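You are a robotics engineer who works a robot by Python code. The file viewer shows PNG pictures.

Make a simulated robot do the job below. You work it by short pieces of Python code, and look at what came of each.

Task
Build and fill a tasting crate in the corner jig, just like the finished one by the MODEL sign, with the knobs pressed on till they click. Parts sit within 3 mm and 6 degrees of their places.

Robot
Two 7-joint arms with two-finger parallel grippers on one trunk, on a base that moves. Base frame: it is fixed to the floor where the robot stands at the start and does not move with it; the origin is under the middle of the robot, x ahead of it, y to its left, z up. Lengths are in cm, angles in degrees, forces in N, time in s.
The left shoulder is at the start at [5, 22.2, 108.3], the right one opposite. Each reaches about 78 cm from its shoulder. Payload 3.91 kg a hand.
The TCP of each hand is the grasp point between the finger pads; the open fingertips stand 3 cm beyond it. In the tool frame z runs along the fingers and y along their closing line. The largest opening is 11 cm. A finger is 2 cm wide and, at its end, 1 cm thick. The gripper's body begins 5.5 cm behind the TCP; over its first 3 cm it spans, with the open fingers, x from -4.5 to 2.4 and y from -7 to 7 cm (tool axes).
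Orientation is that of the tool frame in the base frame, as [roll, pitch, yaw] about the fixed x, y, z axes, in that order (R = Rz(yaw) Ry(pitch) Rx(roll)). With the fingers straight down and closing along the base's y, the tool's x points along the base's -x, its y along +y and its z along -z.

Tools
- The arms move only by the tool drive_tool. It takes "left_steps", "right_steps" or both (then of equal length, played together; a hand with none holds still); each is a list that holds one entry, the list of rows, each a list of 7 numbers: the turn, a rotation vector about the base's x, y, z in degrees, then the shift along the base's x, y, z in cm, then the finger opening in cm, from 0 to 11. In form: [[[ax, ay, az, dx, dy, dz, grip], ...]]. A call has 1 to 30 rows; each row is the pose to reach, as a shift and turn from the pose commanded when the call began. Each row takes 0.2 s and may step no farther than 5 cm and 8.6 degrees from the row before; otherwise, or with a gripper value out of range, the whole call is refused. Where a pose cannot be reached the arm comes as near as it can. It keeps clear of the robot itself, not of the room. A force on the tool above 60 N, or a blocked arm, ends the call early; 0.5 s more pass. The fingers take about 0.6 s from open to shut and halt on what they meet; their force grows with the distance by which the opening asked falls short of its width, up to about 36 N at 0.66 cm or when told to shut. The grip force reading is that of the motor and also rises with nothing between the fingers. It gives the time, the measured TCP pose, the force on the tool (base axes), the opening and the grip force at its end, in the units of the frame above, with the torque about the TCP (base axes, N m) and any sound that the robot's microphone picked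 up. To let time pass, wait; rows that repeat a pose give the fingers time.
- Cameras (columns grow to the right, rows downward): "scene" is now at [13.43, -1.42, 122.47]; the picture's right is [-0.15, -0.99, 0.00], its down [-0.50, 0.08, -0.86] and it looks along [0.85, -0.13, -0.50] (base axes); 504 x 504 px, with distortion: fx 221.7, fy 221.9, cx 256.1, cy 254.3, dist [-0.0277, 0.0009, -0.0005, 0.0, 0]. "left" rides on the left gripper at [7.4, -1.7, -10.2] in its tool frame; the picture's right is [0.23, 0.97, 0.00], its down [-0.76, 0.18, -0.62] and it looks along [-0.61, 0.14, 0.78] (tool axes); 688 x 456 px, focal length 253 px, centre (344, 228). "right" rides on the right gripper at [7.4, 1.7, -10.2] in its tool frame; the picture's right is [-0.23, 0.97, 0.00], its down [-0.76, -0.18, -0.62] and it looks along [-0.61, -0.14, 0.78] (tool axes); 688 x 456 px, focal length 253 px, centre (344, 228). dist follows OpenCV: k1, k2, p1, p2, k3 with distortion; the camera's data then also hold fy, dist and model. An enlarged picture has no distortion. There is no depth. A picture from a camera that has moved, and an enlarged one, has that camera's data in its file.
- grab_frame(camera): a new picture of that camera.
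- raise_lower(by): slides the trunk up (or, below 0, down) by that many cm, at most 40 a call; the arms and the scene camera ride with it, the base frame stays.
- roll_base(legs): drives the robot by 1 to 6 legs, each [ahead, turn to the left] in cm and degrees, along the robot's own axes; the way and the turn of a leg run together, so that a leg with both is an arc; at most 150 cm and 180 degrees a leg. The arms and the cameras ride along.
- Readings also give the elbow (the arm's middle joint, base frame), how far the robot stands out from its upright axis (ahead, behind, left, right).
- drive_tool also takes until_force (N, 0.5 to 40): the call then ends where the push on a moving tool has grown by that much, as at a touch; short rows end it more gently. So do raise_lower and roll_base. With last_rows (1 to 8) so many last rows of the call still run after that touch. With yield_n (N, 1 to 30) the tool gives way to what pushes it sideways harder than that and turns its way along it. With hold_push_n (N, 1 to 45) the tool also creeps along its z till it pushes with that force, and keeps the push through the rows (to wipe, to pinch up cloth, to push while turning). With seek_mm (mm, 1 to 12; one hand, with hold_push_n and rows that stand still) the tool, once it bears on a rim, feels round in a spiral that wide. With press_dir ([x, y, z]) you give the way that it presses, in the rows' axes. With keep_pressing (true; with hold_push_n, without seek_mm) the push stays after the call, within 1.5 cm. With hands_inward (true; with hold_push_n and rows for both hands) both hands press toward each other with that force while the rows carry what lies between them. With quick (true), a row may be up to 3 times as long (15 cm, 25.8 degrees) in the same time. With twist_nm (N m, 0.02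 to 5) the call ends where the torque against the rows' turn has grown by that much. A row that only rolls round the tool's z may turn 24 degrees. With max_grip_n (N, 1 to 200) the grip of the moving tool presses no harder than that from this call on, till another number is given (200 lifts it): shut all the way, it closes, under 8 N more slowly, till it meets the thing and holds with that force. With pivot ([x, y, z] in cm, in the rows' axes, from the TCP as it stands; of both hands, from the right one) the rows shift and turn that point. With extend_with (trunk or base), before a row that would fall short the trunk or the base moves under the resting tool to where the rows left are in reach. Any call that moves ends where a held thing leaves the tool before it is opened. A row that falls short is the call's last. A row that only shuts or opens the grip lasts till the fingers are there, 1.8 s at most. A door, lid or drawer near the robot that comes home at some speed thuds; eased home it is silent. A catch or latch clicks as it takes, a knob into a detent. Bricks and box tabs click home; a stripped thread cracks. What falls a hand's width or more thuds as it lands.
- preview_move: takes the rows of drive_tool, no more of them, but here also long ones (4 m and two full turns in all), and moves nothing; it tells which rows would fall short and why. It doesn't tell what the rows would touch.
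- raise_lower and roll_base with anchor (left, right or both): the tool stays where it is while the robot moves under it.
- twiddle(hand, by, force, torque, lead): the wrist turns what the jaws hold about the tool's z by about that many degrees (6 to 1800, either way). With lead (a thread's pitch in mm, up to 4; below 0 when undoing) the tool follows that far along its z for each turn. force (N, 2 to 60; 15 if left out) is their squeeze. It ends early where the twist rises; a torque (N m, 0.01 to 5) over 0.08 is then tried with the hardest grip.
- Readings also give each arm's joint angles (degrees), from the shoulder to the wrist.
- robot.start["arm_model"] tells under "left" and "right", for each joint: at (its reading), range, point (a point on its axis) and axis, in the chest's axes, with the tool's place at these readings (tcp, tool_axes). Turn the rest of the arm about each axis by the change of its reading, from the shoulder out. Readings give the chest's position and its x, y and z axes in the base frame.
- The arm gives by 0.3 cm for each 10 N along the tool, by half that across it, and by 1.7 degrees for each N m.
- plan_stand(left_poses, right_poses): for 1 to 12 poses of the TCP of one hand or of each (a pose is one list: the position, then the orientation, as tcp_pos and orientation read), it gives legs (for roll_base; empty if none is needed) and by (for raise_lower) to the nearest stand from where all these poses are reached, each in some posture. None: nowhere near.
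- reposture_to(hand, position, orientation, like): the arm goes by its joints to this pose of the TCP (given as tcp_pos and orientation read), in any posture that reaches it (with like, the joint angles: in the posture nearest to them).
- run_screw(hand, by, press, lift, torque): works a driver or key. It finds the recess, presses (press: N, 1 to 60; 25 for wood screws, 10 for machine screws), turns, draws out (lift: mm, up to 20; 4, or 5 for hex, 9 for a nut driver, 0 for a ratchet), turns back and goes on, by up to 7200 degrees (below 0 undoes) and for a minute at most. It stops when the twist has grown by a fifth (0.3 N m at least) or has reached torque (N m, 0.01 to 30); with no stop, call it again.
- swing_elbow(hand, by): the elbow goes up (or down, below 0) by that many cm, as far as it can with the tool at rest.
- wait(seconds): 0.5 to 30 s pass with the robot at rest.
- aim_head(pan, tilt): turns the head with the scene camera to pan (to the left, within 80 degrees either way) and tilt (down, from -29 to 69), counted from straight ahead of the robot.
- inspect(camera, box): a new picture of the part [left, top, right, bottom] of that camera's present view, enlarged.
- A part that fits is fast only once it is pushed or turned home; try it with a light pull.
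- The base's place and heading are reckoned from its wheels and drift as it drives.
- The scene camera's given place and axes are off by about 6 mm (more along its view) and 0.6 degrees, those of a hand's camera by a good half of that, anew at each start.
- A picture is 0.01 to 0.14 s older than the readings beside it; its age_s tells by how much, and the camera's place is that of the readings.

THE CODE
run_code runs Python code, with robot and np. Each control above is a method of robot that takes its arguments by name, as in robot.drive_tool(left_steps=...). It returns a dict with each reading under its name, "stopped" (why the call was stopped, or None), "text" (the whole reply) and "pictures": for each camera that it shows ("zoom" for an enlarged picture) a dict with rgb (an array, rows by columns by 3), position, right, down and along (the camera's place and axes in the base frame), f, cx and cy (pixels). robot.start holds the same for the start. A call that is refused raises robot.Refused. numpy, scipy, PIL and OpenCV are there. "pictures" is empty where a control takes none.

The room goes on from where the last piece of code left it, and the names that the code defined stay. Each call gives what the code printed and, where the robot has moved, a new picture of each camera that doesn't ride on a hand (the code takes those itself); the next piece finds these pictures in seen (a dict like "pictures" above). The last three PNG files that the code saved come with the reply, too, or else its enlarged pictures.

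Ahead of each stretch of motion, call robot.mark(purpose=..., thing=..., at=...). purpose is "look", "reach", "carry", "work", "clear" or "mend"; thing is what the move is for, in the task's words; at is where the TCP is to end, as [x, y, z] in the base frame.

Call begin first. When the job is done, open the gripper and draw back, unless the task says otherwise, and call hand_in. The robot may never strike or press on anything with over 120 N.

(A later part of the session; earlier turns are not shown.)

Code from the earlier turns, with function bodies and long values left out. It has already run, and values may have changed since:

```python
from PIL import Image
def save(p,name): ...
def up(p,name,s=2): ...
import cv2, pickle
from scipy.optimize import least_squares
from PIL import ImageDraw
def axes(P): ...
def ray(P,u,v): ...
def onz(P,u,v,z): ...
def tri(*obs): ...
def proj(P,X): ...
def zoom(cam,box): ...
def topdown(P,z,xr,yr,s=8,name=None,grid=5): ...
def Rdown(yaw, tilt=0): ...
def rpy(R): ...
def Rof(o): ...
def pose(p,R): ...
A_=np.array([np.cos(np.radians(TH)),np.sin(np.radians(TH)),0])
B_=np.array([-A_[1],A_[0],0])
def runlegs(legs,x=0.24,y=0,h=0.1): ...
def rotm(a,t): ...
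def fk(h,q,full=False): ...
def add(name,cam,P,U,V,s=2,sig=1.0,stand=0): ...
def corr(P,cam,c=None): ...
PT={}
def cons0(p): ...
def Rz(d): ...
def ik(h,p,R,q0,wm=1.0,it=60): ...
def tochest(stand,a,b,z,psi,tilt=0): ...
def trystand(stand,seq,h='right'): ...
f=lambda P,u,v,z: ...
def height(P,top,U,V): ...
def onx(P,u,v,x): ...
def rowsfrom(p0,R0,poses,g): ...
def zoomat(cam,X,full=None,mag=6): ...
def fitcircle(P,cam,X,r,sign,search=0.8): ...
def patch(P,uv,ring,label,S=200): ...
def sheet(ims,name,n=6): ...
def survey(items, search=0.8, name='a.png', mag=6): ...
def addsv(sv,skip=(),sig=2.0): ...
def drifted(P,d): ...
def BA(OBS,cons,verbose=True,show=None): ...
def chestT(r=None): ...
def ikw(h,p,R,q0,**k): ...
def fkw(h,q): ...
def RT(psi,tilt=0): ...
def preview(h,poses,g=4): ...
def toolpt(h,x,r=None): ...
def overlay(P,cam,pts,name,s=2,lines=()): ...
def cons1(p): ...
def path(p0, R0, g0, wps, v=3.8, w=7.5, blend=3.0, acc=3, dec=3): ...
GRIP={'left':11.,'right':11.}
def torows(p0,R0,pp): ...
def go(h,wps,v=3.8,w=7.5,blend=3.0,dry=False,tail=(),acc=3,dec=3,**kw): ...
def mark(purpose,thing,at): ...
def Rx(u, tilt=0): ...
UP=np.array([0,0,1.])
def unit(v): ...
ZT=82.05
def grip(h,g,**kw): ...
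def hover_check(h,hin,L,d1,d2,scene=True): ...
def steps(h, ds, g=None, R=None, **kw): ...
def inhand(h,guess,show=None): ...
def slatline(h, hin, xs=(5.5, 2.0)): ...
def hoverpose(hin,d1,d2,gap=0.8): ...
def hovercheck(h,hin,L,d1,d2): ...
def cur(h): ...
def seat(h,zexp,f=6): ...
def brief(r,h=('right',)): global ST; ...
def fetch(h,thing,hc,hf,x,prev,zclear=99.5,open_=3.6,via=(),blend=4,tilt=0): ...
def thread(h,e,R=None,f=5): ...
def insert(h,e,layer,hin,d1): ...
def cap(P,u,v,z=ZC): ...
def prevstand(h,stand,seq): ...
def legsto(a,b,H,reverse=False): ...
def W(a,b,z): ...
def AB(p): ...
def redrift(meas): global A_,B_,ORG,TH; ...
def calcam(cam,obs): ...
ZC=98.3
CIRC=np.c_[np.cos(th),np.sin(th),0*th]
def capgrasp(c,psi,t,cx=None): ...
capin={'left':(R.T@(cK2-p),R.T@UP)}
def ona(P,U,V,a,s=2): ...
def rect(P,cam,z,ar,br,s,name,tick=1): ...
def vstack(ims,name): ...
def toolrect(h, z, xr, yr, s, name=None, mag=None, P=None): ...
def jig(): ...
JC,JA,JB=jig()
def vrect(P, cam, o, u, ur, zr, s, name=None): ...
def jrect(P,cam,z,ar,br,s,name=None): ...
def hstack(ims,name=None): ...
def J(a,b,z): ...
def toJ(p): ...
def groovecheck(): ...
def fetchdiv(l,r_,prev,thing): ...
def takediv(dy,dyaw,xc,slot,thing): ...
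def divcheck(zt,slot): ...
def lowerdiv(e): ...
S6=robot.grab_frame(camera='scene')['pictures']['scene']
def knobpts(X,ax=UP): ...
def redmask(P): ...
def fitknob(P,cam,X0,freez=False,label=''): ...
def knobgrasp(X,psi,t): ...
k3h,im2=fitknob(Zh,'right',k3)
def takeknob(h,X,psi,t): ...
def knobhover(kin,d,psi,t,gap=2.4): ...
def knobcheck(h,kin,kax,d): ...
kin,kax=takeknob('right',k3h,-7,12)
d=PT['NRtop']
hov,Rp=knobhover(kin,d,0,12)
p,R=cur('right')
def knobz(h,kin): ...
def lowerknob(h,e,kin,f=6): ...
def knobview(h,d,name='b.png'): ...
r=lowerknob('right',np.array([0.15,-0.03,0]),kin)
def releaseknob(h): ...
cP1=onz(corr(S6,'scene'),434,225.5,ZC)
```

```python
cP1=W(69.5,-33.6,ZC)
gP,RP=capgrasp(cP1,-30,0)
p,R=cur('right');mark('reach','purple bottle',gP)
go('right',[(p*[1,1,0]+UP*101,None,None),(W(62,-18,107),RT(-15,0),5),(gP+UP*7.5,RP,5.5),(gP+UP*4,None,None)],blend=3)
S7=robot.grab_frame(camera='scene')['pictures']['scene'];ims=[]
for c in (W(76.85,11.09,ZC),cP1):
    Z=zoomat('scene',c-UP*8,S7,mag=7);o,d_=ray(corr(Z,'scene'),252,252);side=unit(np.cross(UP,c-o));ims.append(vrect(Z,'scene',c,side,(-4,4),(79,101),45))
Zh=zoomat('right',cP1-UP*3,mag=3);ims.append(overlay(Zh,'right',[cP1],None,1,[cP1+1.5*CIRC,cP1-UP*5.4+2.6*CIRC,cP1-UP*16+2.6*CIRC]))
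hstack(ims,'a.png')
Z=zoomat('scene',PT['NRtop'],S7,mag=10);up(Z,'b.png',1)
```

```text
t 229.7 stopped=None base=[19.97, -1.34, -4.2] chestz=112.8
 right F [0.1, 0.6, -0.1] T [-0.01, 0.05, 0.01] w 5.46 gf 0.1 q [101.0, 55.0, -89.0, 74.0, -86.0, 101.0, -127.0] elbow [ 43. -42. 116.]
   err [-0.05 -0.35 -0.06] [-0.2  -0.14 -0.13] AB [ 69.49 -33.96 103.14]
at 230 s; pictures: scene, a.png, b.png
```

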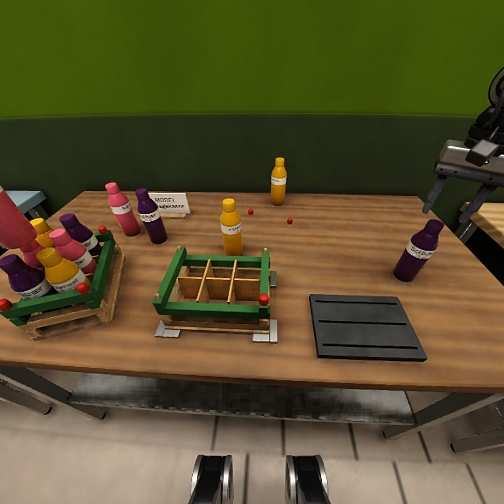

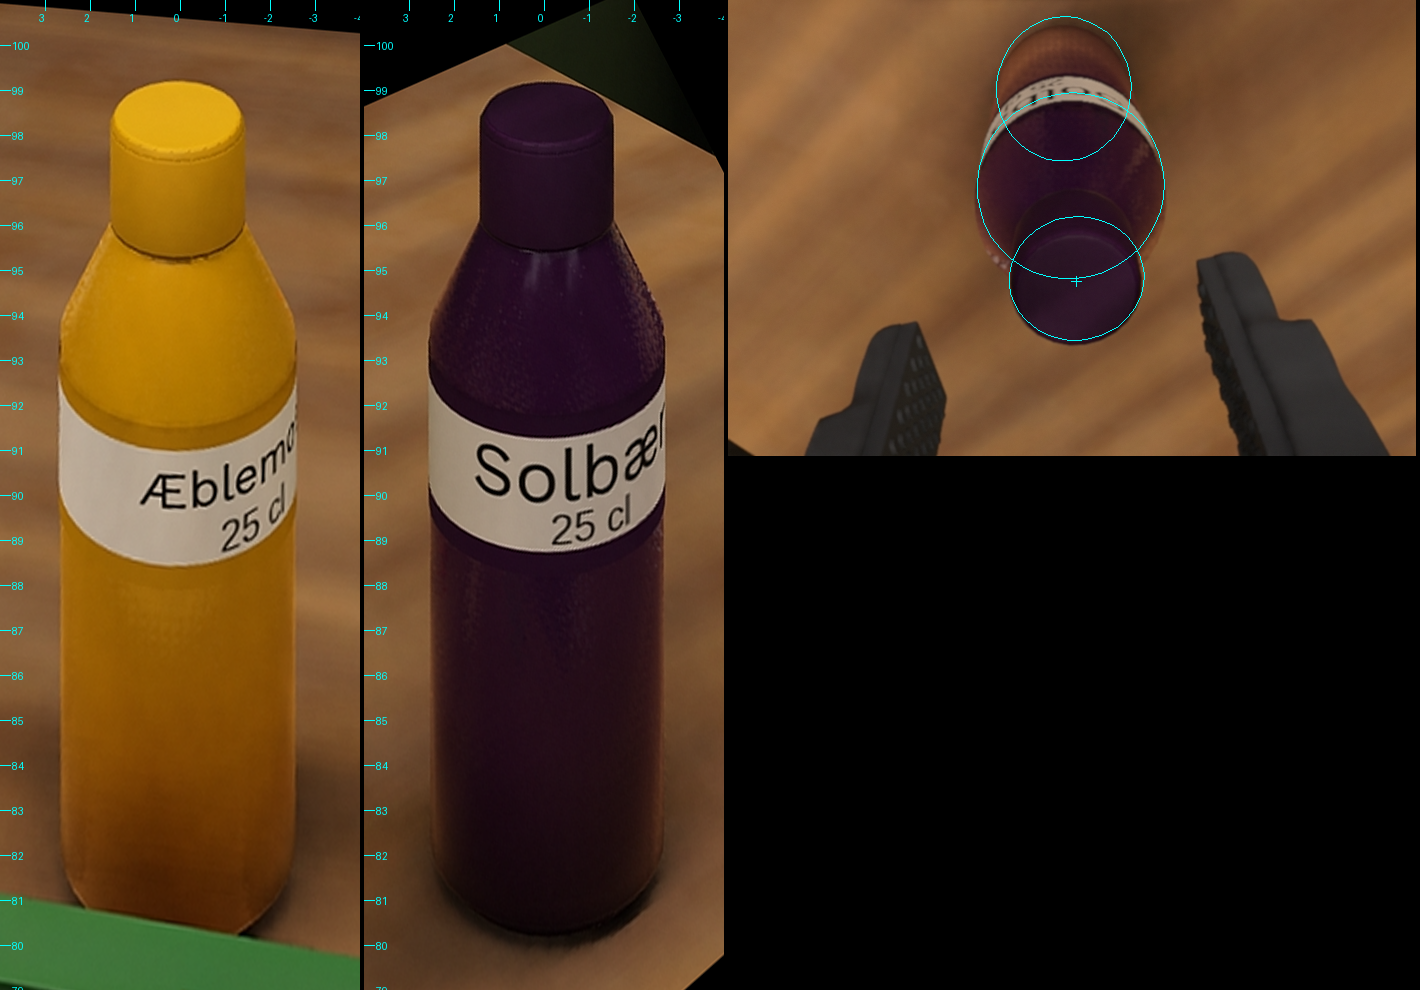

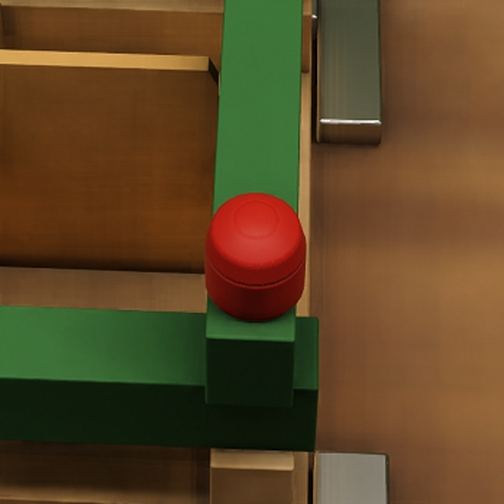

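```python
ZC=98.4;HB=ZC-ZT
def takebottle(h,c,psi,t):
    g,Rg=capgrasp(c,psi,t);go(h,[(g,Rg,None)],v=2.2);grip(h,0)
    p,R=cur(h);ci=R.T@(c-p);ci[1]=0;capin[h]=(ci,R.T@UP);print(capin[h]);return p
def cell(i,j): return J(3.0*i+0.03,6.0*j+0.07,0)
def bottlepose(h,cl,zb,psi,t):
    R=RT(psi,t);ci,ax=capin[h];return cl+UP*zb-R@(ci-HB*ax),R
def bottlecheck(h,cl,name='b.png'):
    p,R=cur(h);ci,ax=capin[h];B=p+R@(ci-HB*ax);print('bottom',toJ(B),'cell',toJ(cl),'axis',(R@ax).round(3))
    sq=[cl+UP*90.05+2.8*(i*JA+j*JB) for i,j in((1,1),(1,-1),(-1,-1),(-1,1),(1,1))]
    ims=[];Z=zoomat('scene',B,mag=7);ims.append(overlay(Z,'scene',[],None,1,[sq,B+UP*.4+2.6*CIRC,B+UP*4+2.6*CIRC]))
    o=np.array(Z['position']);side=unit(np.cross(UP,B-o));ims.append(vrect(Z,'scene',B,side,(-3.5,3.5),(B[2]-3,B[2]+5),63))
    P=zoomat(h,B,mag=4)
    if P is not None: ims.append(overlay(P,h,[],None,1,[sq,B+UP*.4+2.6*CIRC]))
    hstack(ims,name);return B,Z,P
cP1=onz(corr(Zh,'right'),349,287,ZC);print(AB(cP1))
gp=takebottle('right',cP1,-30,0)
cl=cell(-1,-1);hov,Rp=bottlepose('right',cl,92.8,-90,0)
mark('carry','purple bottle',hov-UP*9.7)
go('right',[(gp+UP*13,None,None),(hov*[1,1,0]+UP*113,Rp,None),(hov,None,None)],blend=2.5,v=3.3,dec=4)
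B,Z,P=bottlecheck('right',cl)
```

```text
[ 69.56 -33.65  98.4 ]
t 231.0 stopped=None base=[19.97, -1.34, -4.2] chestz=112.8
 right F [-0.5, 0.1, 0.0] T [0.01, 0.0, 0.01] w 5.46 gf 0.0 q [97.0, 55.0, -90.0, 76.0, -87.0, 97.0, -127.0] elbow [ 43. -43. 115.]
   err [0.12 0.26 0.11] [-0.09  0.31  0.29] AB [ 69.65 -33.38  99.41]
t 231.9 stopped=None base=[19.97, -1.34, -4.2] chestz=112.8
 right F [-0.5, -0.4, 1.3] T [0.02, 0.02, -0.04] w 2.91 gf 36.0 q [97.0, 55.0, -90.0, 76.0, -88.0, 97.0, -126.0] elbow [ 43. -43. 115.]
(array([-0.25,  0.  ,  0.9 ]), array([ 0.  , -0.01, -1.  ]))
t 236.3 stopped=None base=[19.97, -1.34, -4.2] chestz=112.6
 right F [0.3, -0.1, -2.8] T [-0.01, -0.01, 0.0] w 2.91 gf 35.8 q [123.0, 8.0, -99.0, 86.0, -58.0, 89.0, -13.0] elbow [ 48. -22. 129.]
   err [ 0.07 -0.19 -0.03] [-0.17 -0.33 -0.09] AB [ 56.59   5.86 110.02]
bottom [-2.77 -6.14 92.77] cell [-2.97 -5.93  0.  ] axis [-0.01  0.01  1.  ]
at 236 s; pictures: scene, b.png
```

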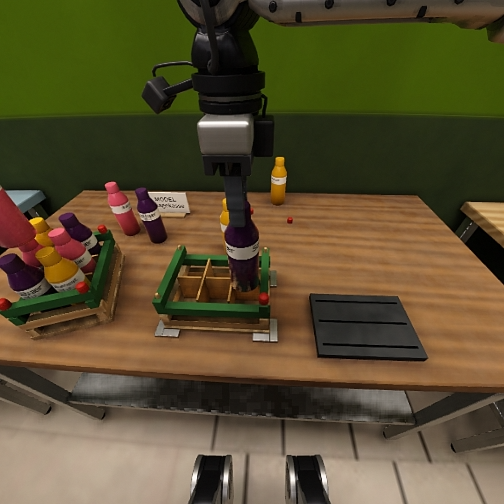

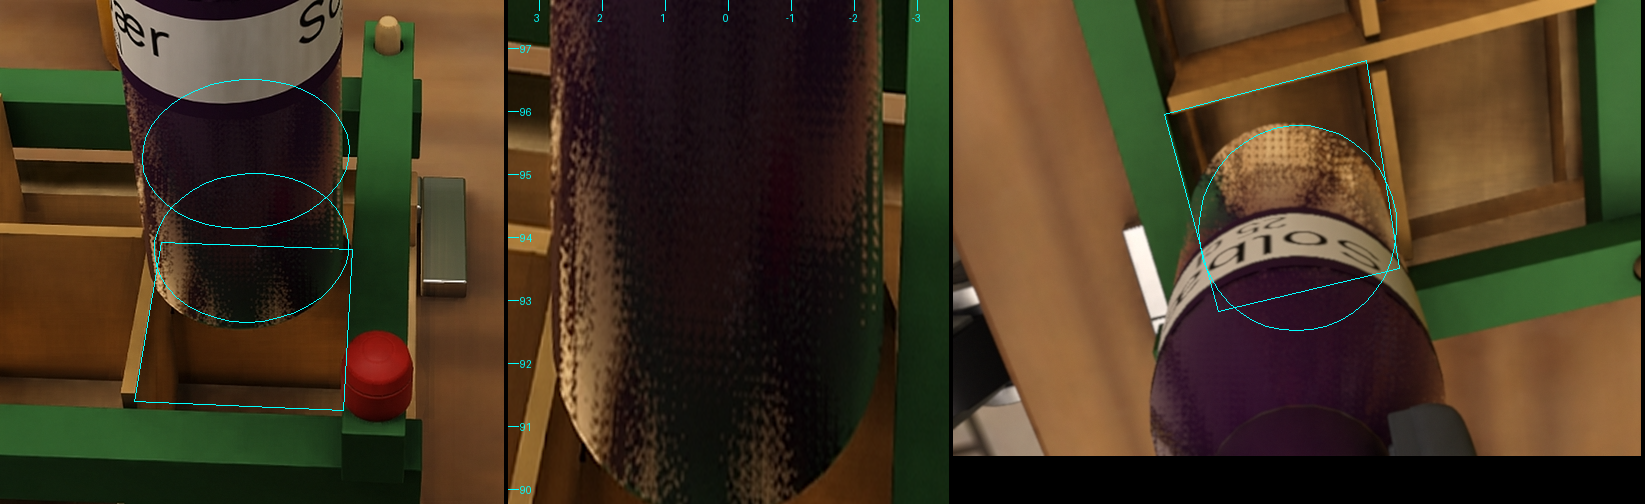

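```python
def lowerbottle(h,e):
    p,R=cur(h);ci,ax=capin[h];zb=(p+R@(ci-HB*ax))[2];D=zb-83.1+0.3
    r=steps(h,[e-UP*.3]+[e-UP*(.3+(D-.3)*i/10) for i in range(1,11)],until_force=6)
    p,R=cur(h);B=p+R@(ci-HB*ax);print('bottom',toJ(B));return B[2]-83.1
dz=lowerbottle('right',0.05*JA+0.04*JB)
zz=zoom('scene',[150,205,300,355]);up(zz,'c.png',2)
```

```text
t 241.1 stopped=stopped in row 11 (right hand): the force on the tool changed by as much as was asked; the commanded pose now lies on the row's line, as far along as the tool got base=[19.97, -1.34, -4.2] chestz=112.8
 right F [-0.6, 0.7, -0.9] T [-0.01, -0.03, 0.02] w 2.91 gf 36.1 q [115.0, 8.0, -106.0, 93.0, -65.0, 78.0, -9.0] elbow [ 50. -21. 125.]
   err [-0.02  0.06  0.45] AB [ 56.61   5.96 100.49]
bottom [-2.77 -6.01 83.24]
at 241 s; pictures: scene, c.png
```

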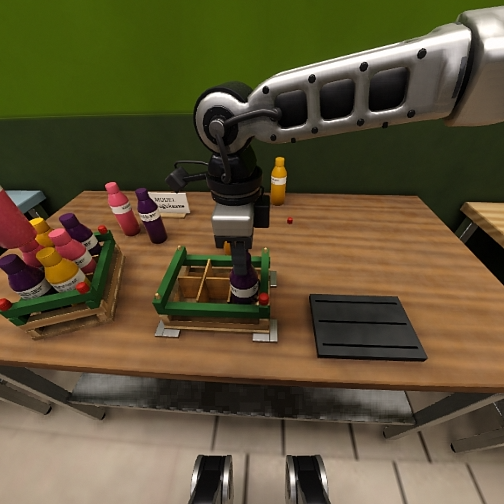

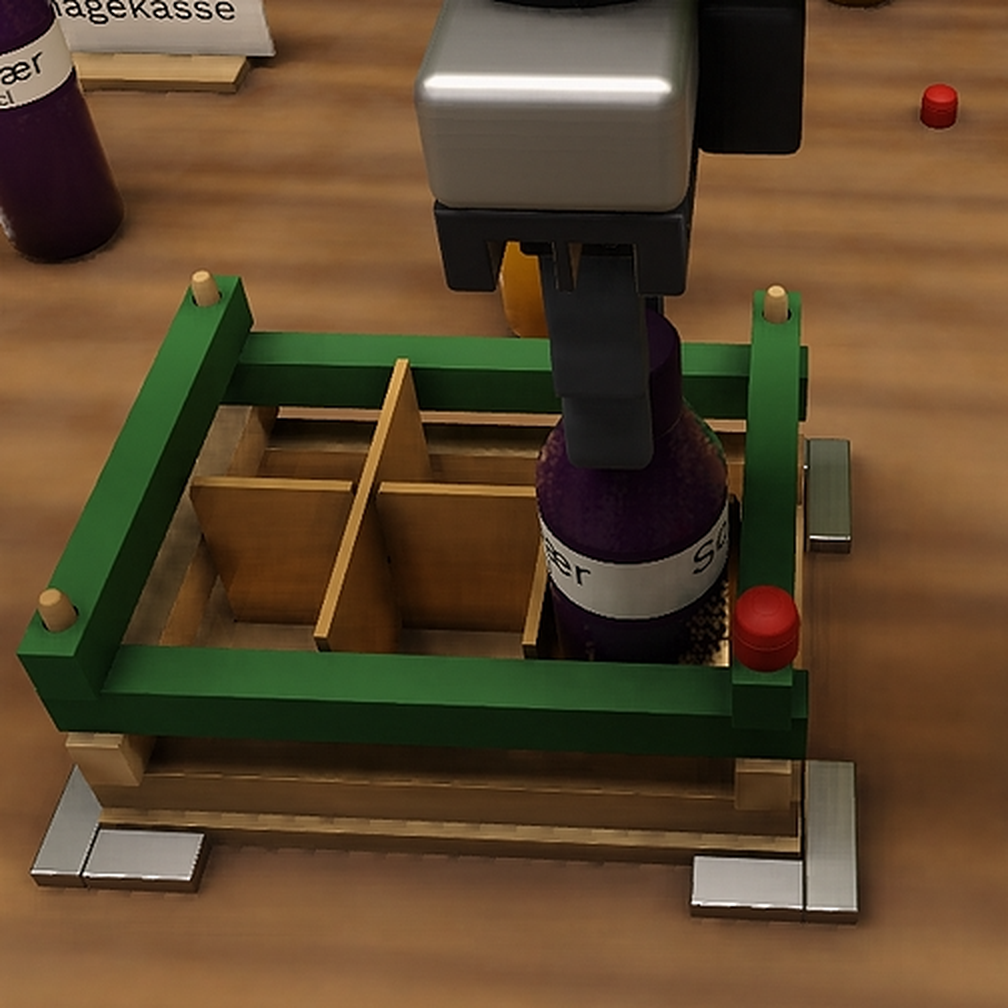

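```python
def letgo(h,thing,w=4.3):
    p,R=cur(h);mark('clear',thing,p+UP*7);grip(h,w);return p
p=letgo('right','purple bottle')
c,Rc=chestT();parkR=c+Rc@np.array([35,-35,0]);parkR[2]=108
mark('clear','purple bottle',parkR)
go('right',[(p+UP*7.5,None,None),(parkR,RT(-65),3.6)],blend=2.5)
capin['left']=(capin['left'][0]+0.1*capin['left'][1],capin['left'][1])
cl=cell(1,0);hov,Rp=bottlepose('left',cl,91.0,-10,35)
mark('carry','far pink bottle',hov-UP*7.9)
p,R=cur('left');print(AB(p),rpy(R))
go('left',[(hov*[1,1,0]+UP*119,Rp,None),(hov,None,None)],blend=4,v=3.3,dec=4)
B,Z,P=bottlecheck('left',cl)
```

```text
t 241.6 stopped=None base=[19.97, -1.34, -4.2] chestz=112.8
 right F [0.4, -0.3, 0.3] T [0.01, 0.01, 0.02] w 4.28 gf 0.1 q [115.0, 8.0, -106.0, 93.0, -65.0, 78.0, -9.0] elbow [ 50. -21. 125.]
t 245.1 stopped=None base=[19.97, -1.34, -4.2] chestz=112.7
 right F [-0.1, -0.4, 0.2] T [-0.04, -0.01, 0.03] w 3.59 gf 0.0 q [126.0, 76.0, -102.0, 113.0, -72.0, 108.0, -73.0] elbow [ 32. -49. 117.]
   err [0.07 0.12 0.19] [-0.04  0.04 -0.01] AB [ 53.59 -31.74 108.19]
[ 55.35  43.25 119.49] [-179.73   34.94 -174.04]
t 248.8 stopped=None base=[19.97, -1.34, -4.2] chestz=112.7
 left F [-0.2, 0.2, -2.9] T [-0.01, 0.02, 0.0] w 2.93 gf 35.6 q [109.0, 38.0, -89.0, 118.0, -103.0, 81.0, -110.0] elbow [ 44.  42. 121.]
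   err [0.15 0.06 0.06] [ 0.21  0.2  -0.24] AB [ 61.71  12.05 108.07]
bottom [ 3.11  0.2  91.05] cell [3.03 0.07 0.  ] axis [ 0.01 -0.    1.  ]
at 249 s; pictures: scene, b.png
```

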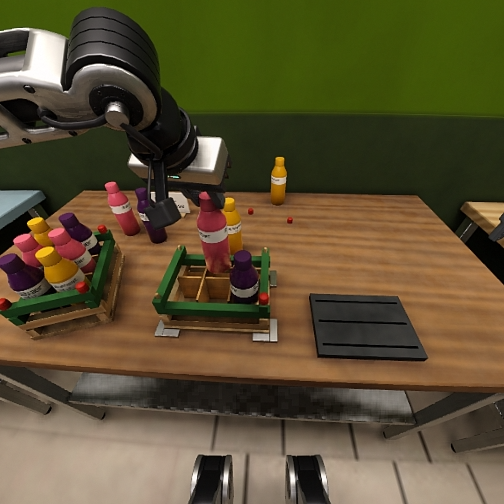

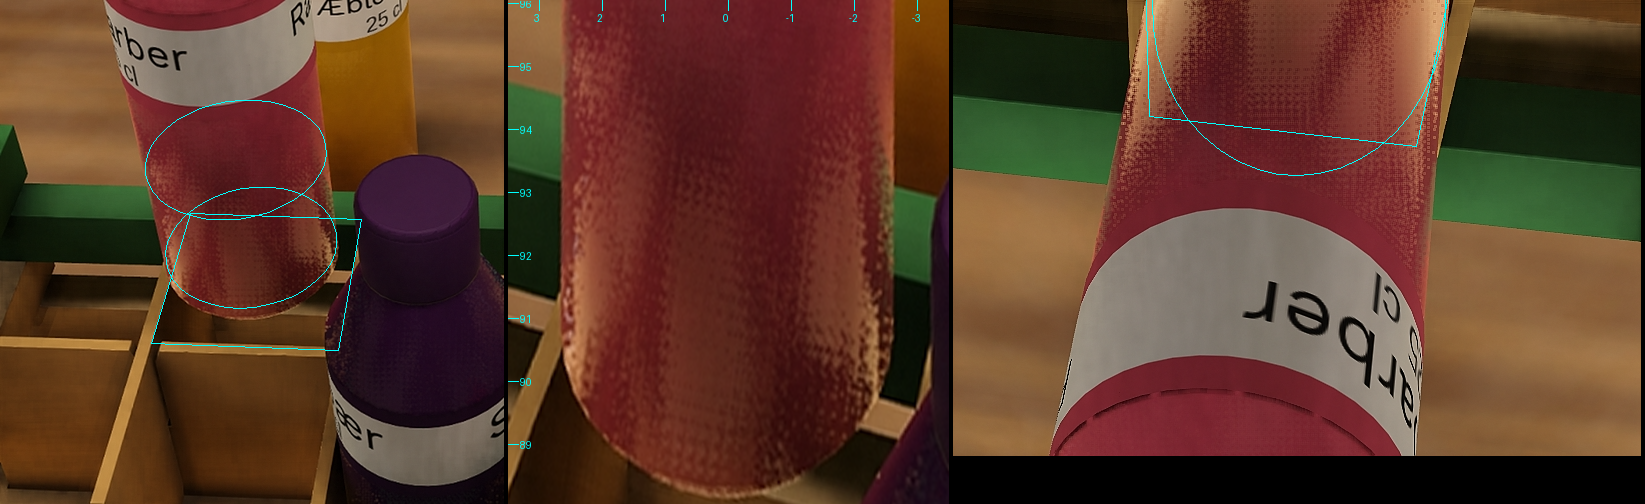

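```python
p,R=cur('left');ci,ax=capin['left'];c_=p+R@ci;axw=R@ax
def ring(c,axw,r):
    e1=unit(np.cross(axw,[1,0.1,0]));e2=np.cross(axw,e1);return c+r*(np.outer(CIRC[:,0],e1)+np.outer(CIRC[:,1],e2))
rings=[ring(c_-axw*d_,axw,r_) for d_,r_ in ((0.1,1.5),(2.3,1.5),(5.95,2.6),(8.5,2.6),(16.0,2.6))]
zc1=zoom('left',[200,0,520,330]);I1=overlay(zc1,'left',[c_],None,2,rings)
Z2=zoomat('scene',c_-UP*8,mag=4.2);I2=overlay(Z2,'scene',[c_],None,2,rings)
I1.save('a.png');I2.save('b.png')
# same rings on the standing pink bottle for comparison
cK1=W(85.3,45.1,ZC);cY1=W(76.85,11.1,ZC)
Z3=zoomat('scene',cP1*0+cell(-1,-1)+UP*95,mag=4.2);c2_=cell(-1,-1)+UP*(83.1+HB)
overlay(Z3,'scene',[c2_],'c.png',2,[ring(c2_-UP*d_,UP,r_) for d_,r_ in ((0.1,1.5),(2.3,1.5),(5.95,2.6),(8.5,2.6))])
```

```text
at 249 s; pictures: a.png, b.png, c.png
```

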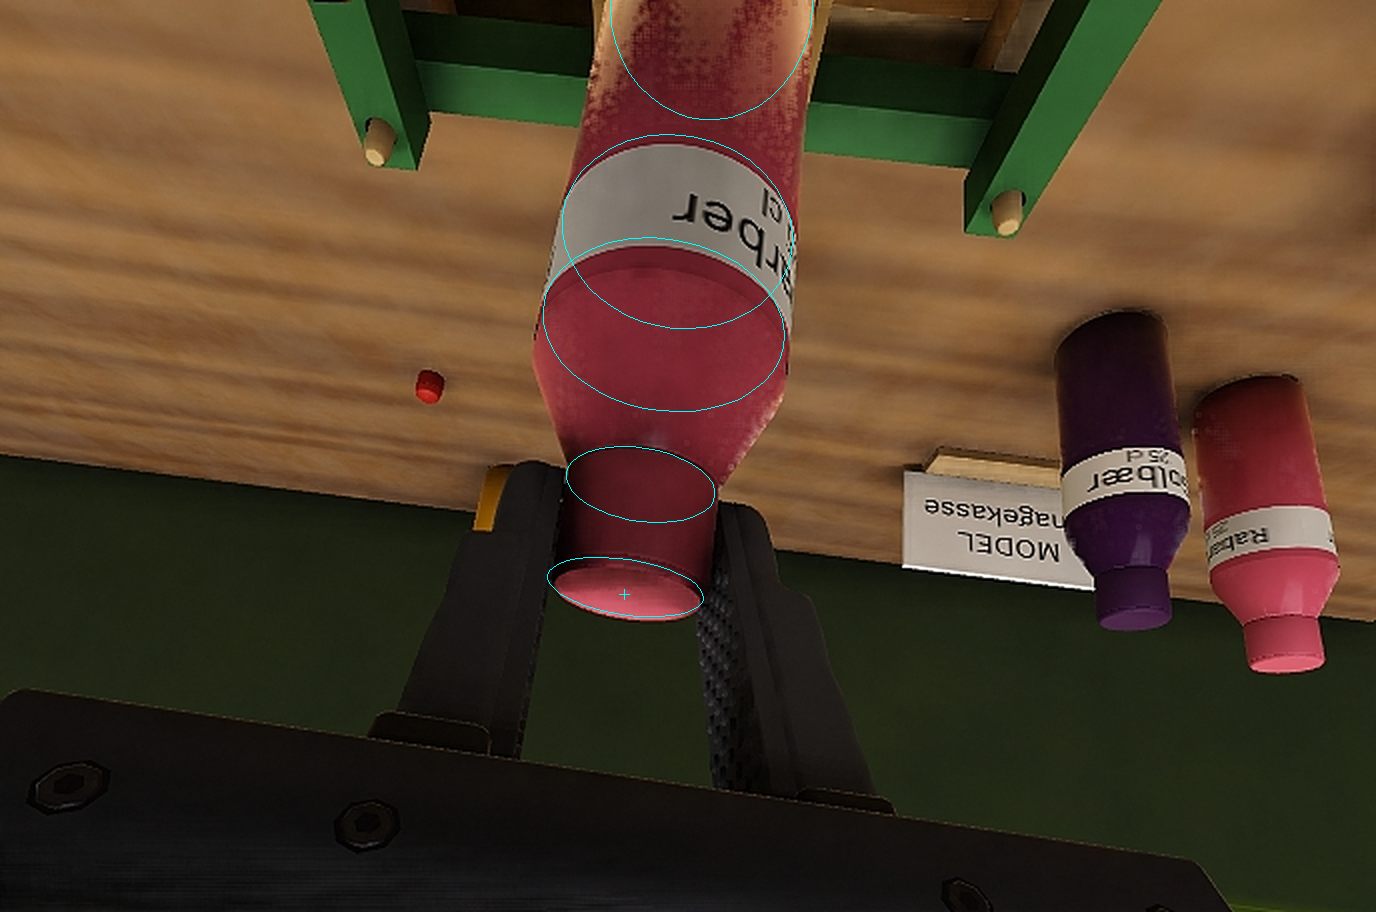

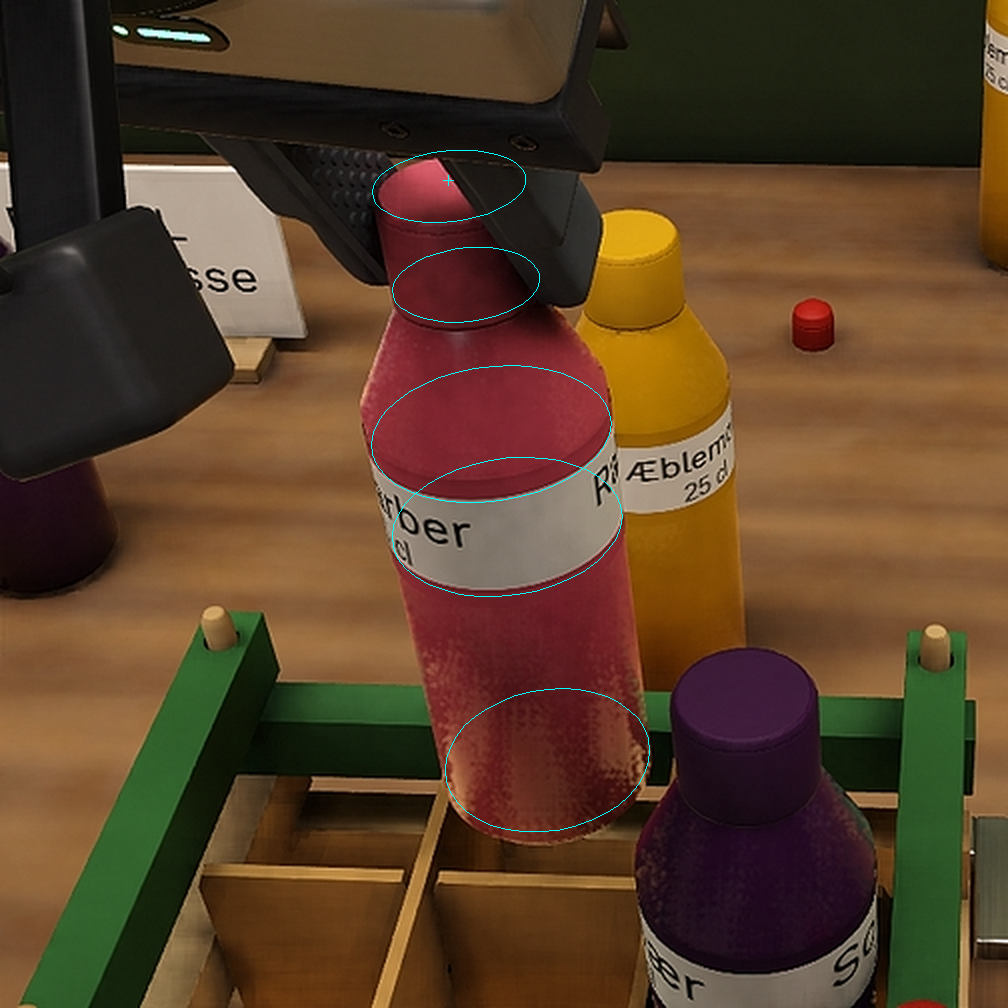

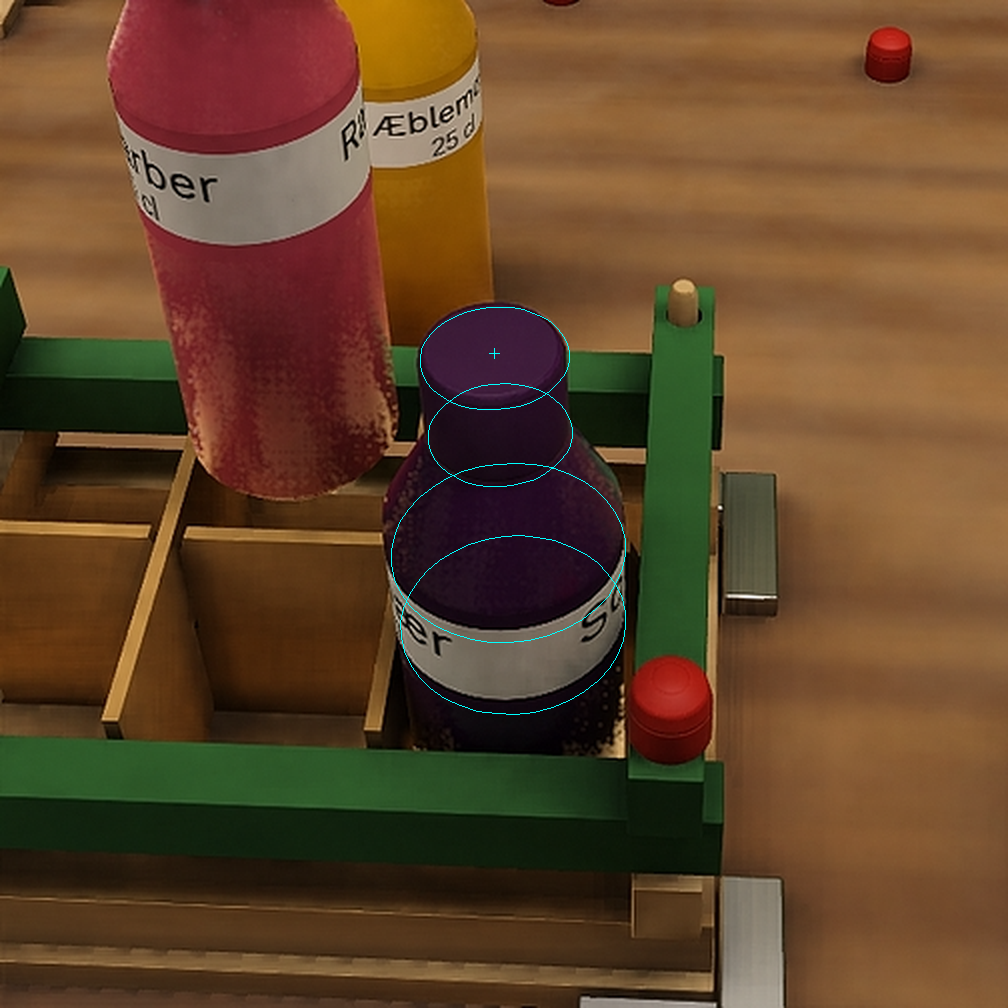

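```python
sv=survey([('left','FLtop',PT['FLtop']),('left','FRtop',PT['FRtop'])],0.6)
def armoff(h,sv):
    # translation of the hand camera that brings its rays through the known points
    rs=[(ray(corr(v[0],h),*v[1]),PT[n]) for (c,n),v in sv.items() if c==h]
    s=least_squares(lambda t:np.r_[np.concatenate([np.cross(X-o-t,d) for (o,d),X in rs]),t*0.08],np.zeros(3));return s.x
t=armoff('left',sv);print('true minus read',t,'J',t@JA,t@JB)
```

```text
left FLtop at [71.13 12.42 92.95] d [0.17 0.11] r 0.28 sc 0.64
left FRtop at [68.74 -6.74 92.95] d [ 0.24 -0.  ] r 0.26 sc 0.65
true minus read [-0.12 -0.08 -0.1 ] J -0.11131066509663218 -0.09360485873826074
at 249 s; pictures: a.png
```

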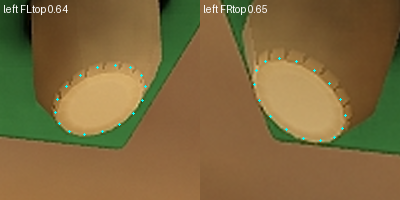

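```python
dz=lowerbottle('left',0.2*JA-0.06*JB)
zz=zoom('scene',[150,205,300,355]);up(zz,'c.png',2)
```

```text
t 252.9 stopped=stopped in row 11 (left hand): the force on the tool changed by as much as was asked; the commanded pose now lies on the row's line, as far along as the tool got base=[19.97, -1.34, -4.2] chestz=112.8
 left F [0.8, 0.5, -1.9] T [0.04, -0.03, 0.0] w 2.93 gf 36.1 q [102.0, 38.0, -96.0, 122.0, -115.0, 76.0, -104.0] elbow [ 44.  42. 118.]
   err [-0.31 -0.02  0.52] AB [ 61.6   11.94 100.33]
bottom [ 3.03  0.09 83.32]
at 253 s; pictures: scene, c.png
```

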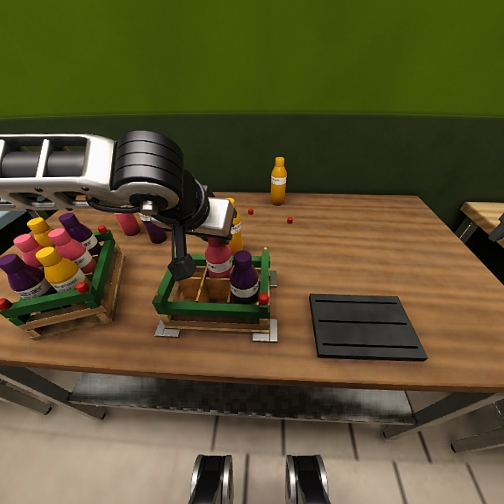

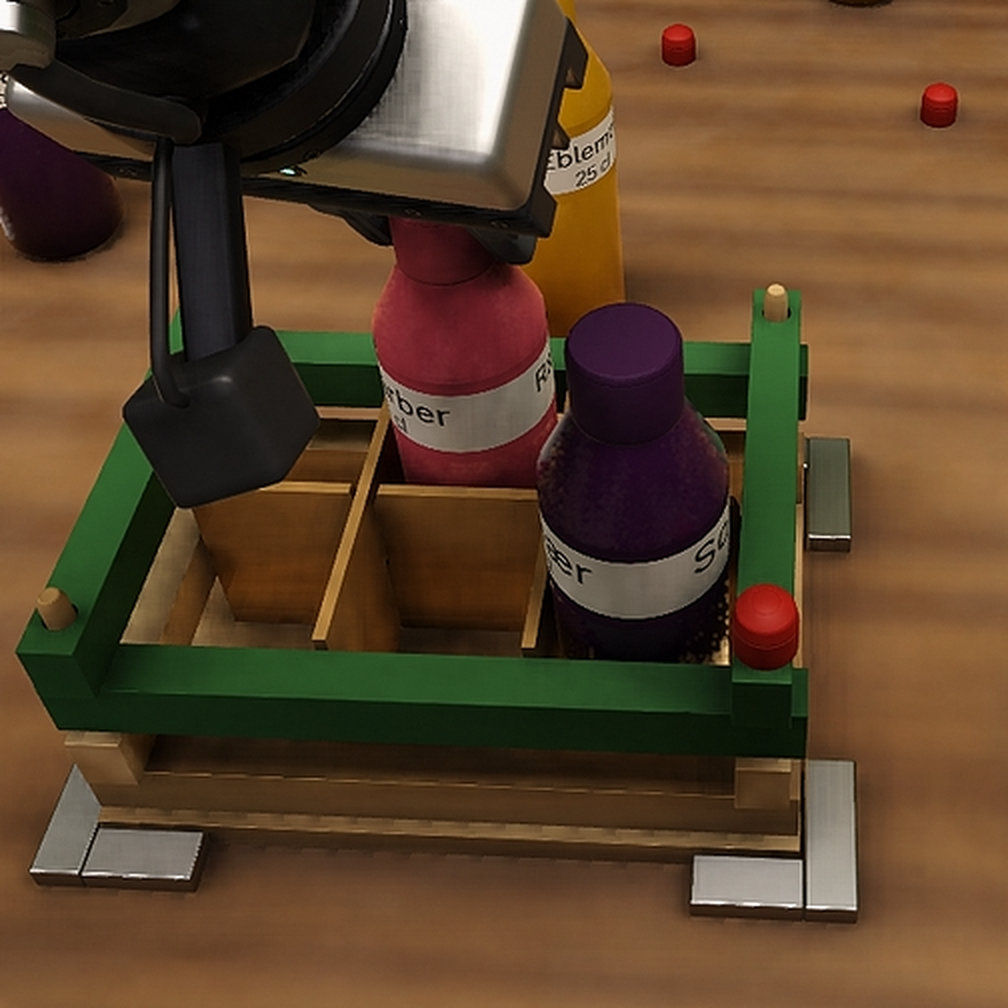

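```python
p=letgo('left','far pink bottle',4.2)
k4=W(60.1,60.9,ZT);g,Rg=knobgrasp(k4,47,0)
mark('reach','knob',g)
go('left',[(p+UP*7-A_*2,None,None),(W(58,45,107.5),RT(30,10),3.6),(g*[1,1,0]+UP*106,Rg,None),(g+UP*13,None,None)],blend=4)
L7=robot.grab_frame(camera='left')['pictures']['left'];overlay(L7,'left',[k4],'b.png')
Zh=zoomat('left',k4+UP*.8,mag=5);k4h,im=fitknob(Zh,'left',k4);im.save('a.png')
```

```text
t 253.5 stopped=None base=[19.97, -1.34, -4.2] chestz=112.6
 left F [-1.0, -0.3, 0.4] T [0.0, -0.01, 0.03] w 4.22 gf 0.1 q [102.0, 38.0, -96.0, 122.0, -115.0, 76.0, -104.0] elbow [ 44.  42. 118.]
t 257.8 stopped=None base=[19.97, -1.34, -4.2] chestz=113.0
 left F [0.1, -0.4, 0.8] T [0.04, 0.01, -0.02] w 3.57 gf 0.1 q [97.0, 67.0, -91.0, 53.0, -91.0, 96.0, -149.0] elbow [ 33.  51. 115.]
   err [ 0.29 -0.06 -0.12] [-0.13  0.08  0.3 ] AB [60.4  60.87 98.23]
knob left [60.26 61.19 82.05] edge bias px -0.8 rms 0.5
at 258 s; pictures: scene, b.png, a.png
```

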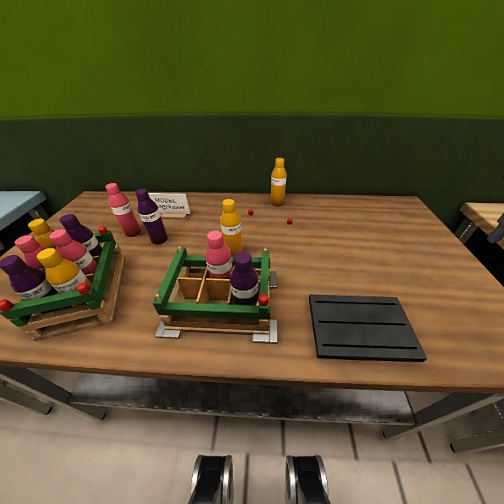

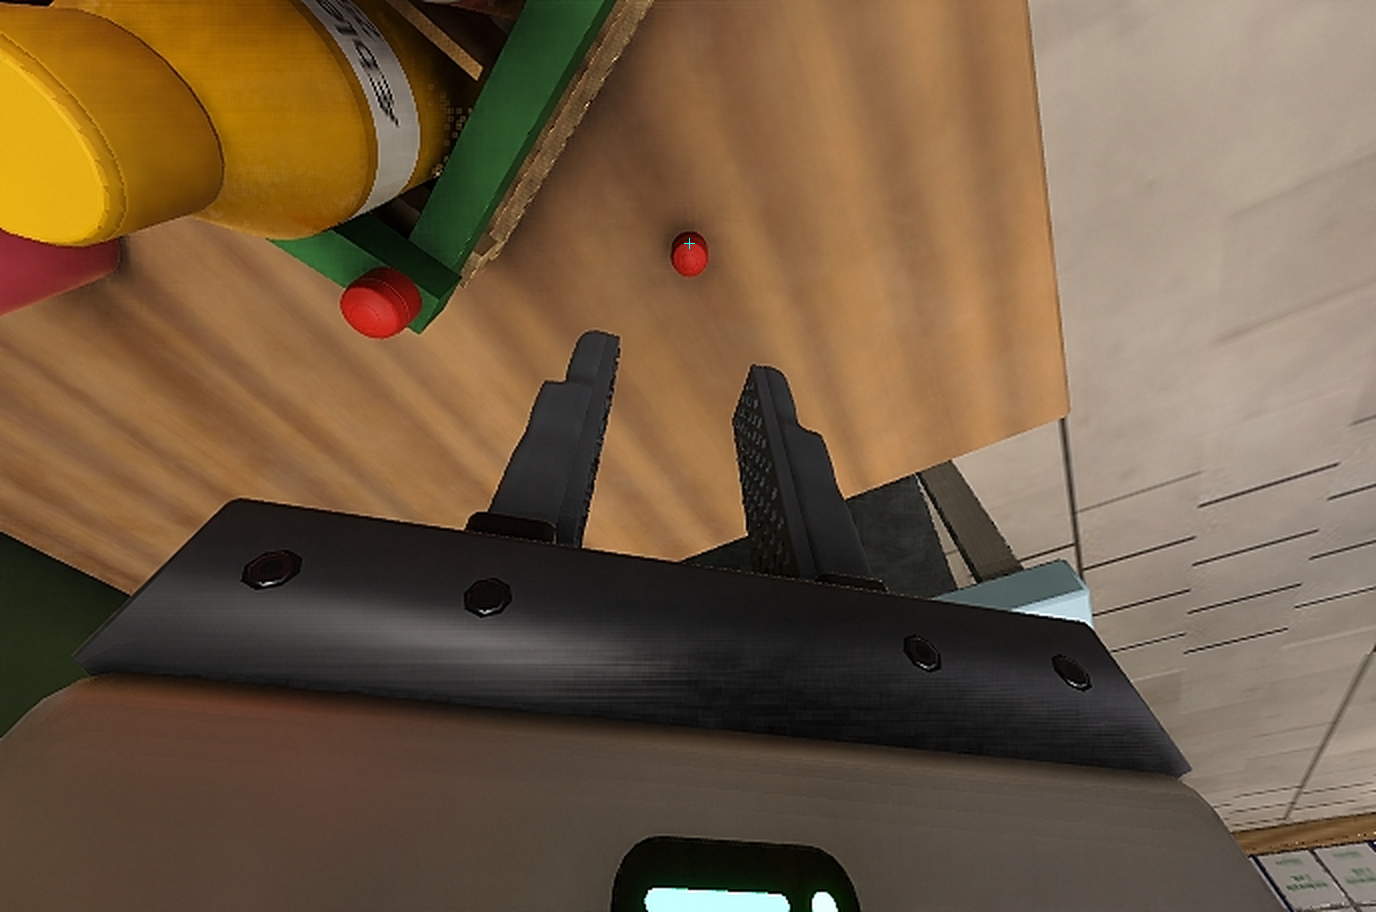

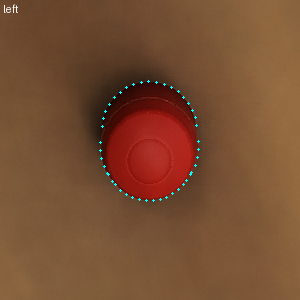

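```python
cl7=corr(L7,'left');p,R=cur('left');g,Rg=knobgrasp(k4h,47,0)
obst={'knob':onz(cl7,189,153,93.5),'slat end':onz(cl7,231,139,91.9),'slat end2':onz(cl7,212,166,91.9),'long slat':onz(cl7,270,60,89.7),'cap':onz(cl7,15,65,99.5)}
for n,X in obst.items(): print(n,Rg.T@(X-g))
assert all(abs((Rg.T@(X-g))[1])>7.2 or (Rg.T@(X-g))[2]>-5 or (Rg.T@(X-g))[0]<-3.3 for X in obst.values())
KZ=0.38
go('left',[(g+UP*3,Rg,None),(g,None,None)],v=3,dry=True)
```

```text
knob [-0.52 -9.35 -8.15]
slat end [ 0.22 -7.48 -6.55]
slat end2 [-1.97 -8.8  -6.55]
long slat [ 4.75 -5.8  -4.35]
cap [  4.25 -10.65 -14.15]
7 rows: every row is in reach
at 258 s; pictures: scene
```

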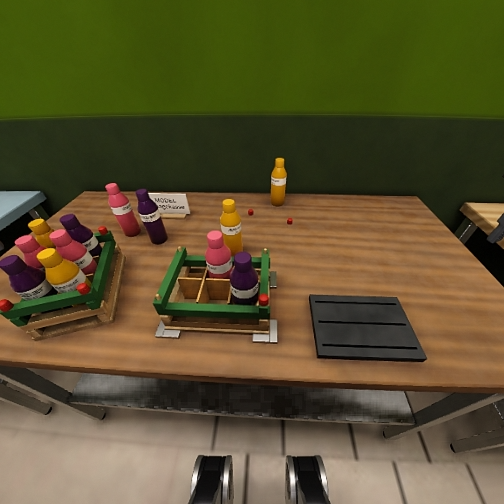

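```python
kin,kax=takeknob('left',k4h,47,0)
d=PT['FLtop'];OFFL=np.array([0.15,0.08,0.1]);hov,Rp=knobhover(kin,d+OFFL,47,0)
mark('carry','knob',hov-UP*3.4)
p,R=cur('left')
go('left',[(p*[1,1,0]+UP*106,None,None),(hov*[1,1,0]+UP*106,Rp,None),(hov,None,None)],blend=3)
e=knobcheck('left',kin,kax,d+OFFL)
```

```text
t 259.8 stopped=None base=[19.97, -1.34, -4.2] chestz=112.7
 left F [-0.7, 0.1, -0.7] T [-0.01, 0.02, -0.01] w 3.57 gf 0.1 q [83.0, 65.0, -98.0, 50.0, -83.0, 77.0, -151.0] elbow [ 34.  51. 110.]
   err [-0.    0.26 -0.12] [-0.01  0.19 -0.14] AB [60.23 61.44 85.31]
knob left [60.09 61.33 82.05] edge bias px -1.8 rms 1.1
knob base in tool before grip [0.17 0.02 3.26]
t 260.4 stopped=None base=[19.97, -1.34, -4.2] chestz=112.7
 left F [1.0, -0.5, -0.2] T [0.05, -0.01, -0.01] w 1.69 gf 35.2 q [83.0, 65.0, -98.0, 50.0, -83.0, 77.0, -152.0] elbow [ 34.  51. 110.]
t 264.8 stopped=None base=[19.97, -1.34, -4.2] chestz=112.9
 left F [0.3, -0.2, 0.6] T [0.0, 0.0, -0.02] w 1.69 gf 36.2 q [98.0, 36.0, -93.0, 86.0, -84.0, 92.0, -86.0] elbow [ 45.  41. 116.]
   err [-0.26 -0.32 -0.04] [ 0.2  -0.27 -0.09] AB [66.3  21.1  98.67]
dowel by hand cam [ 6.44  9.38 93.05] model [ 6.73  9.7  93.05] sc 0.62 knob [ 6.53  9.37 95.41] axis [-0.01 -0.    1.  ] e [-0.09  0.03 -0.  ]
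at 265 s; pictures: scene, a.png, b.png
```

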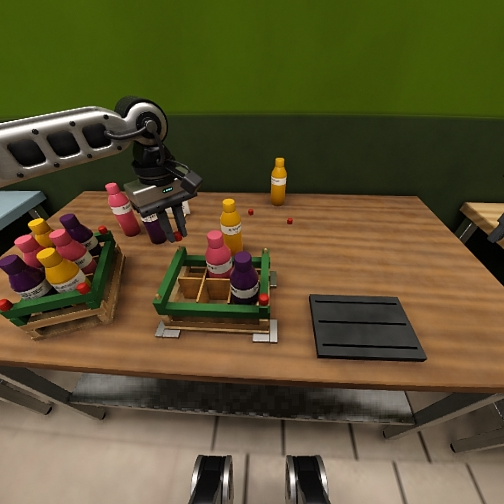

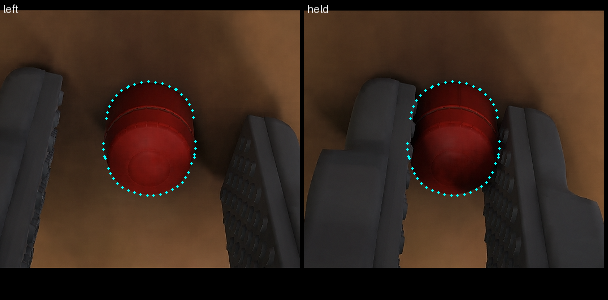

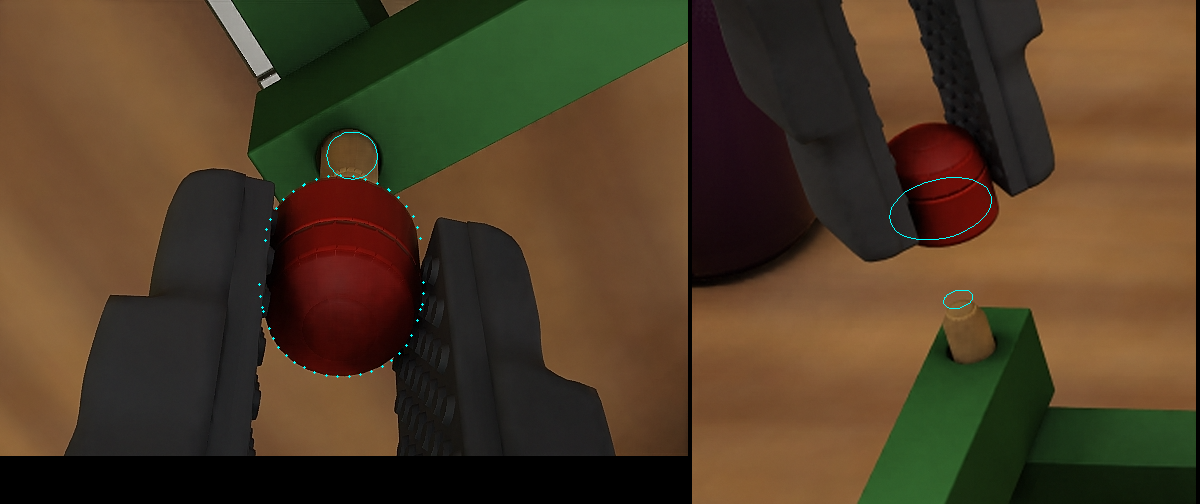

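```python
p,R=cur('left');K=p+R@kin;P=zoomat('left',d+OFFL+UP*1.2,mag=5)
C=onz(corr(P,'left'),350,194,d[2]+0.1);print('hand: dowel',toJ(C),'knob',toJ(K),'e',toJ(C)-toJ(K))
P2=zoomat('left',C,mag=10);I=overlay(P2,'left',[C],None,1,[C+.26*CIRC])
Z=zoomat('scene',d+UP*1.5,mag=16);cz=corr(Z,'scene')
Cd=fitcircle(Z,'scene',d,0.27,1,0.25)[0];print('scene dowel',toJ(Cd))
I2=overlay(Z,'scene',[],None,1,[Cd+.27*CIRC]+[Cd*[1,1,0]+UP*(K[2]-0.1)+.9*CIRC]);hstack([I,I2],'b.png')
```

```text
hand: dowel [ 6.74  9.84 93.05] knob [ 6.53  9.37 95.41] e [ 0.2   0.48 -2.36]
scene dowel [ 6.5   9.58 92.95]
at 265 s; pictures: b.png
```

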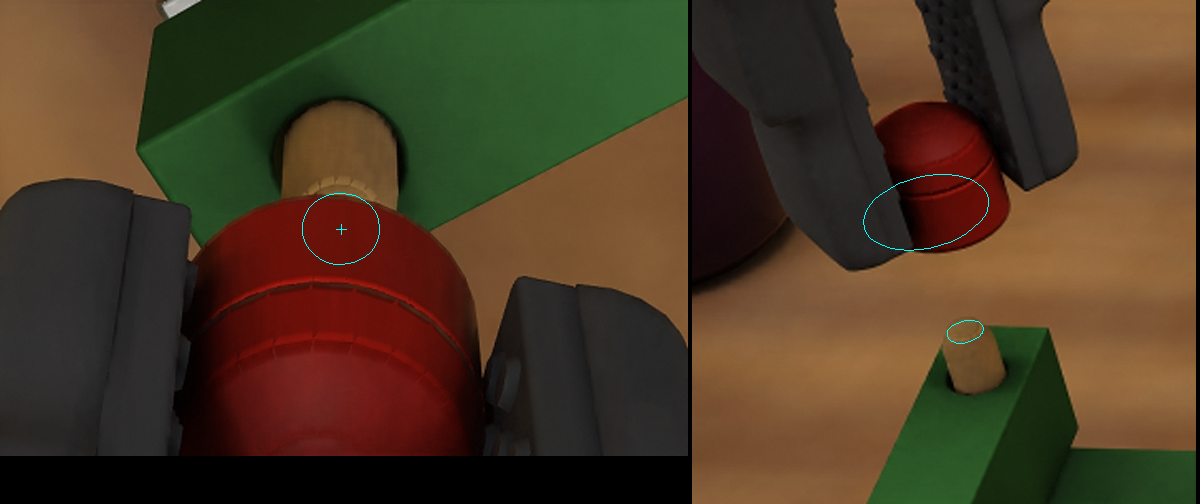

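```python
oh,dh=ray(corr(P2,'left'),341,224);os_,ds_=ray(cz,256.5,215.5)
s=least_squares(lambda t:np.r_[np.cross(Cd-oh-t,dh),np.cross(K+t-os_,ds_)],np.zeros(3));print('t',s.x,'res',s.fun,'e',toJ(Cd)-toJ(K+s.x))
```

```text
t [-0.28 -0.21  0.01] res [ 0.02 -0.    0.01  0.02 -0.01  0.02] e [ 0.22  0.46 -2.47]
at 265 s; pictures: none, as the robot has not moved
```

```python
def pressknob(h,e,kin,f=8):
    D=knobz(h,kin)-91.9+0.3
    mark('work','knob',cur(h)[0]+e-UP*(D-.3))
    r=steps(h,[e-UP*.4]+[e-UP*(.4+(D-.4)*i/6) for i in range(1,7)],until_force=f)
    print('knob base above slat %.2f'%(knobz(h,kin)-91.9));return r
r=pressknob('left',0.2*JA+0.43*JB,kin)
knobview('left',d)
```

```text
t 266.9 stopped=stopped in row 7 (left hand): the force on the tool changed by as much as was asked; the commanded pose now lies on the row's line, as far along as the tool got base=[19.97, -1.34, -4.2] chestz=112.9
 left F [-0.5, -0.1, 1.6] T [-0.01, 0.02, 0.02] w 1.69 gf 36.3 q [96.0, 36.0, -95.0, 86.0, -85.0, 89.0, -87.0] elbow [ 45.  41. 115.]
   err [0.01 0.08 1.48] AB [66.5  21.61 96.34]
knob base above slat 1.18
at 267 s; pictures: scene, b.png
```

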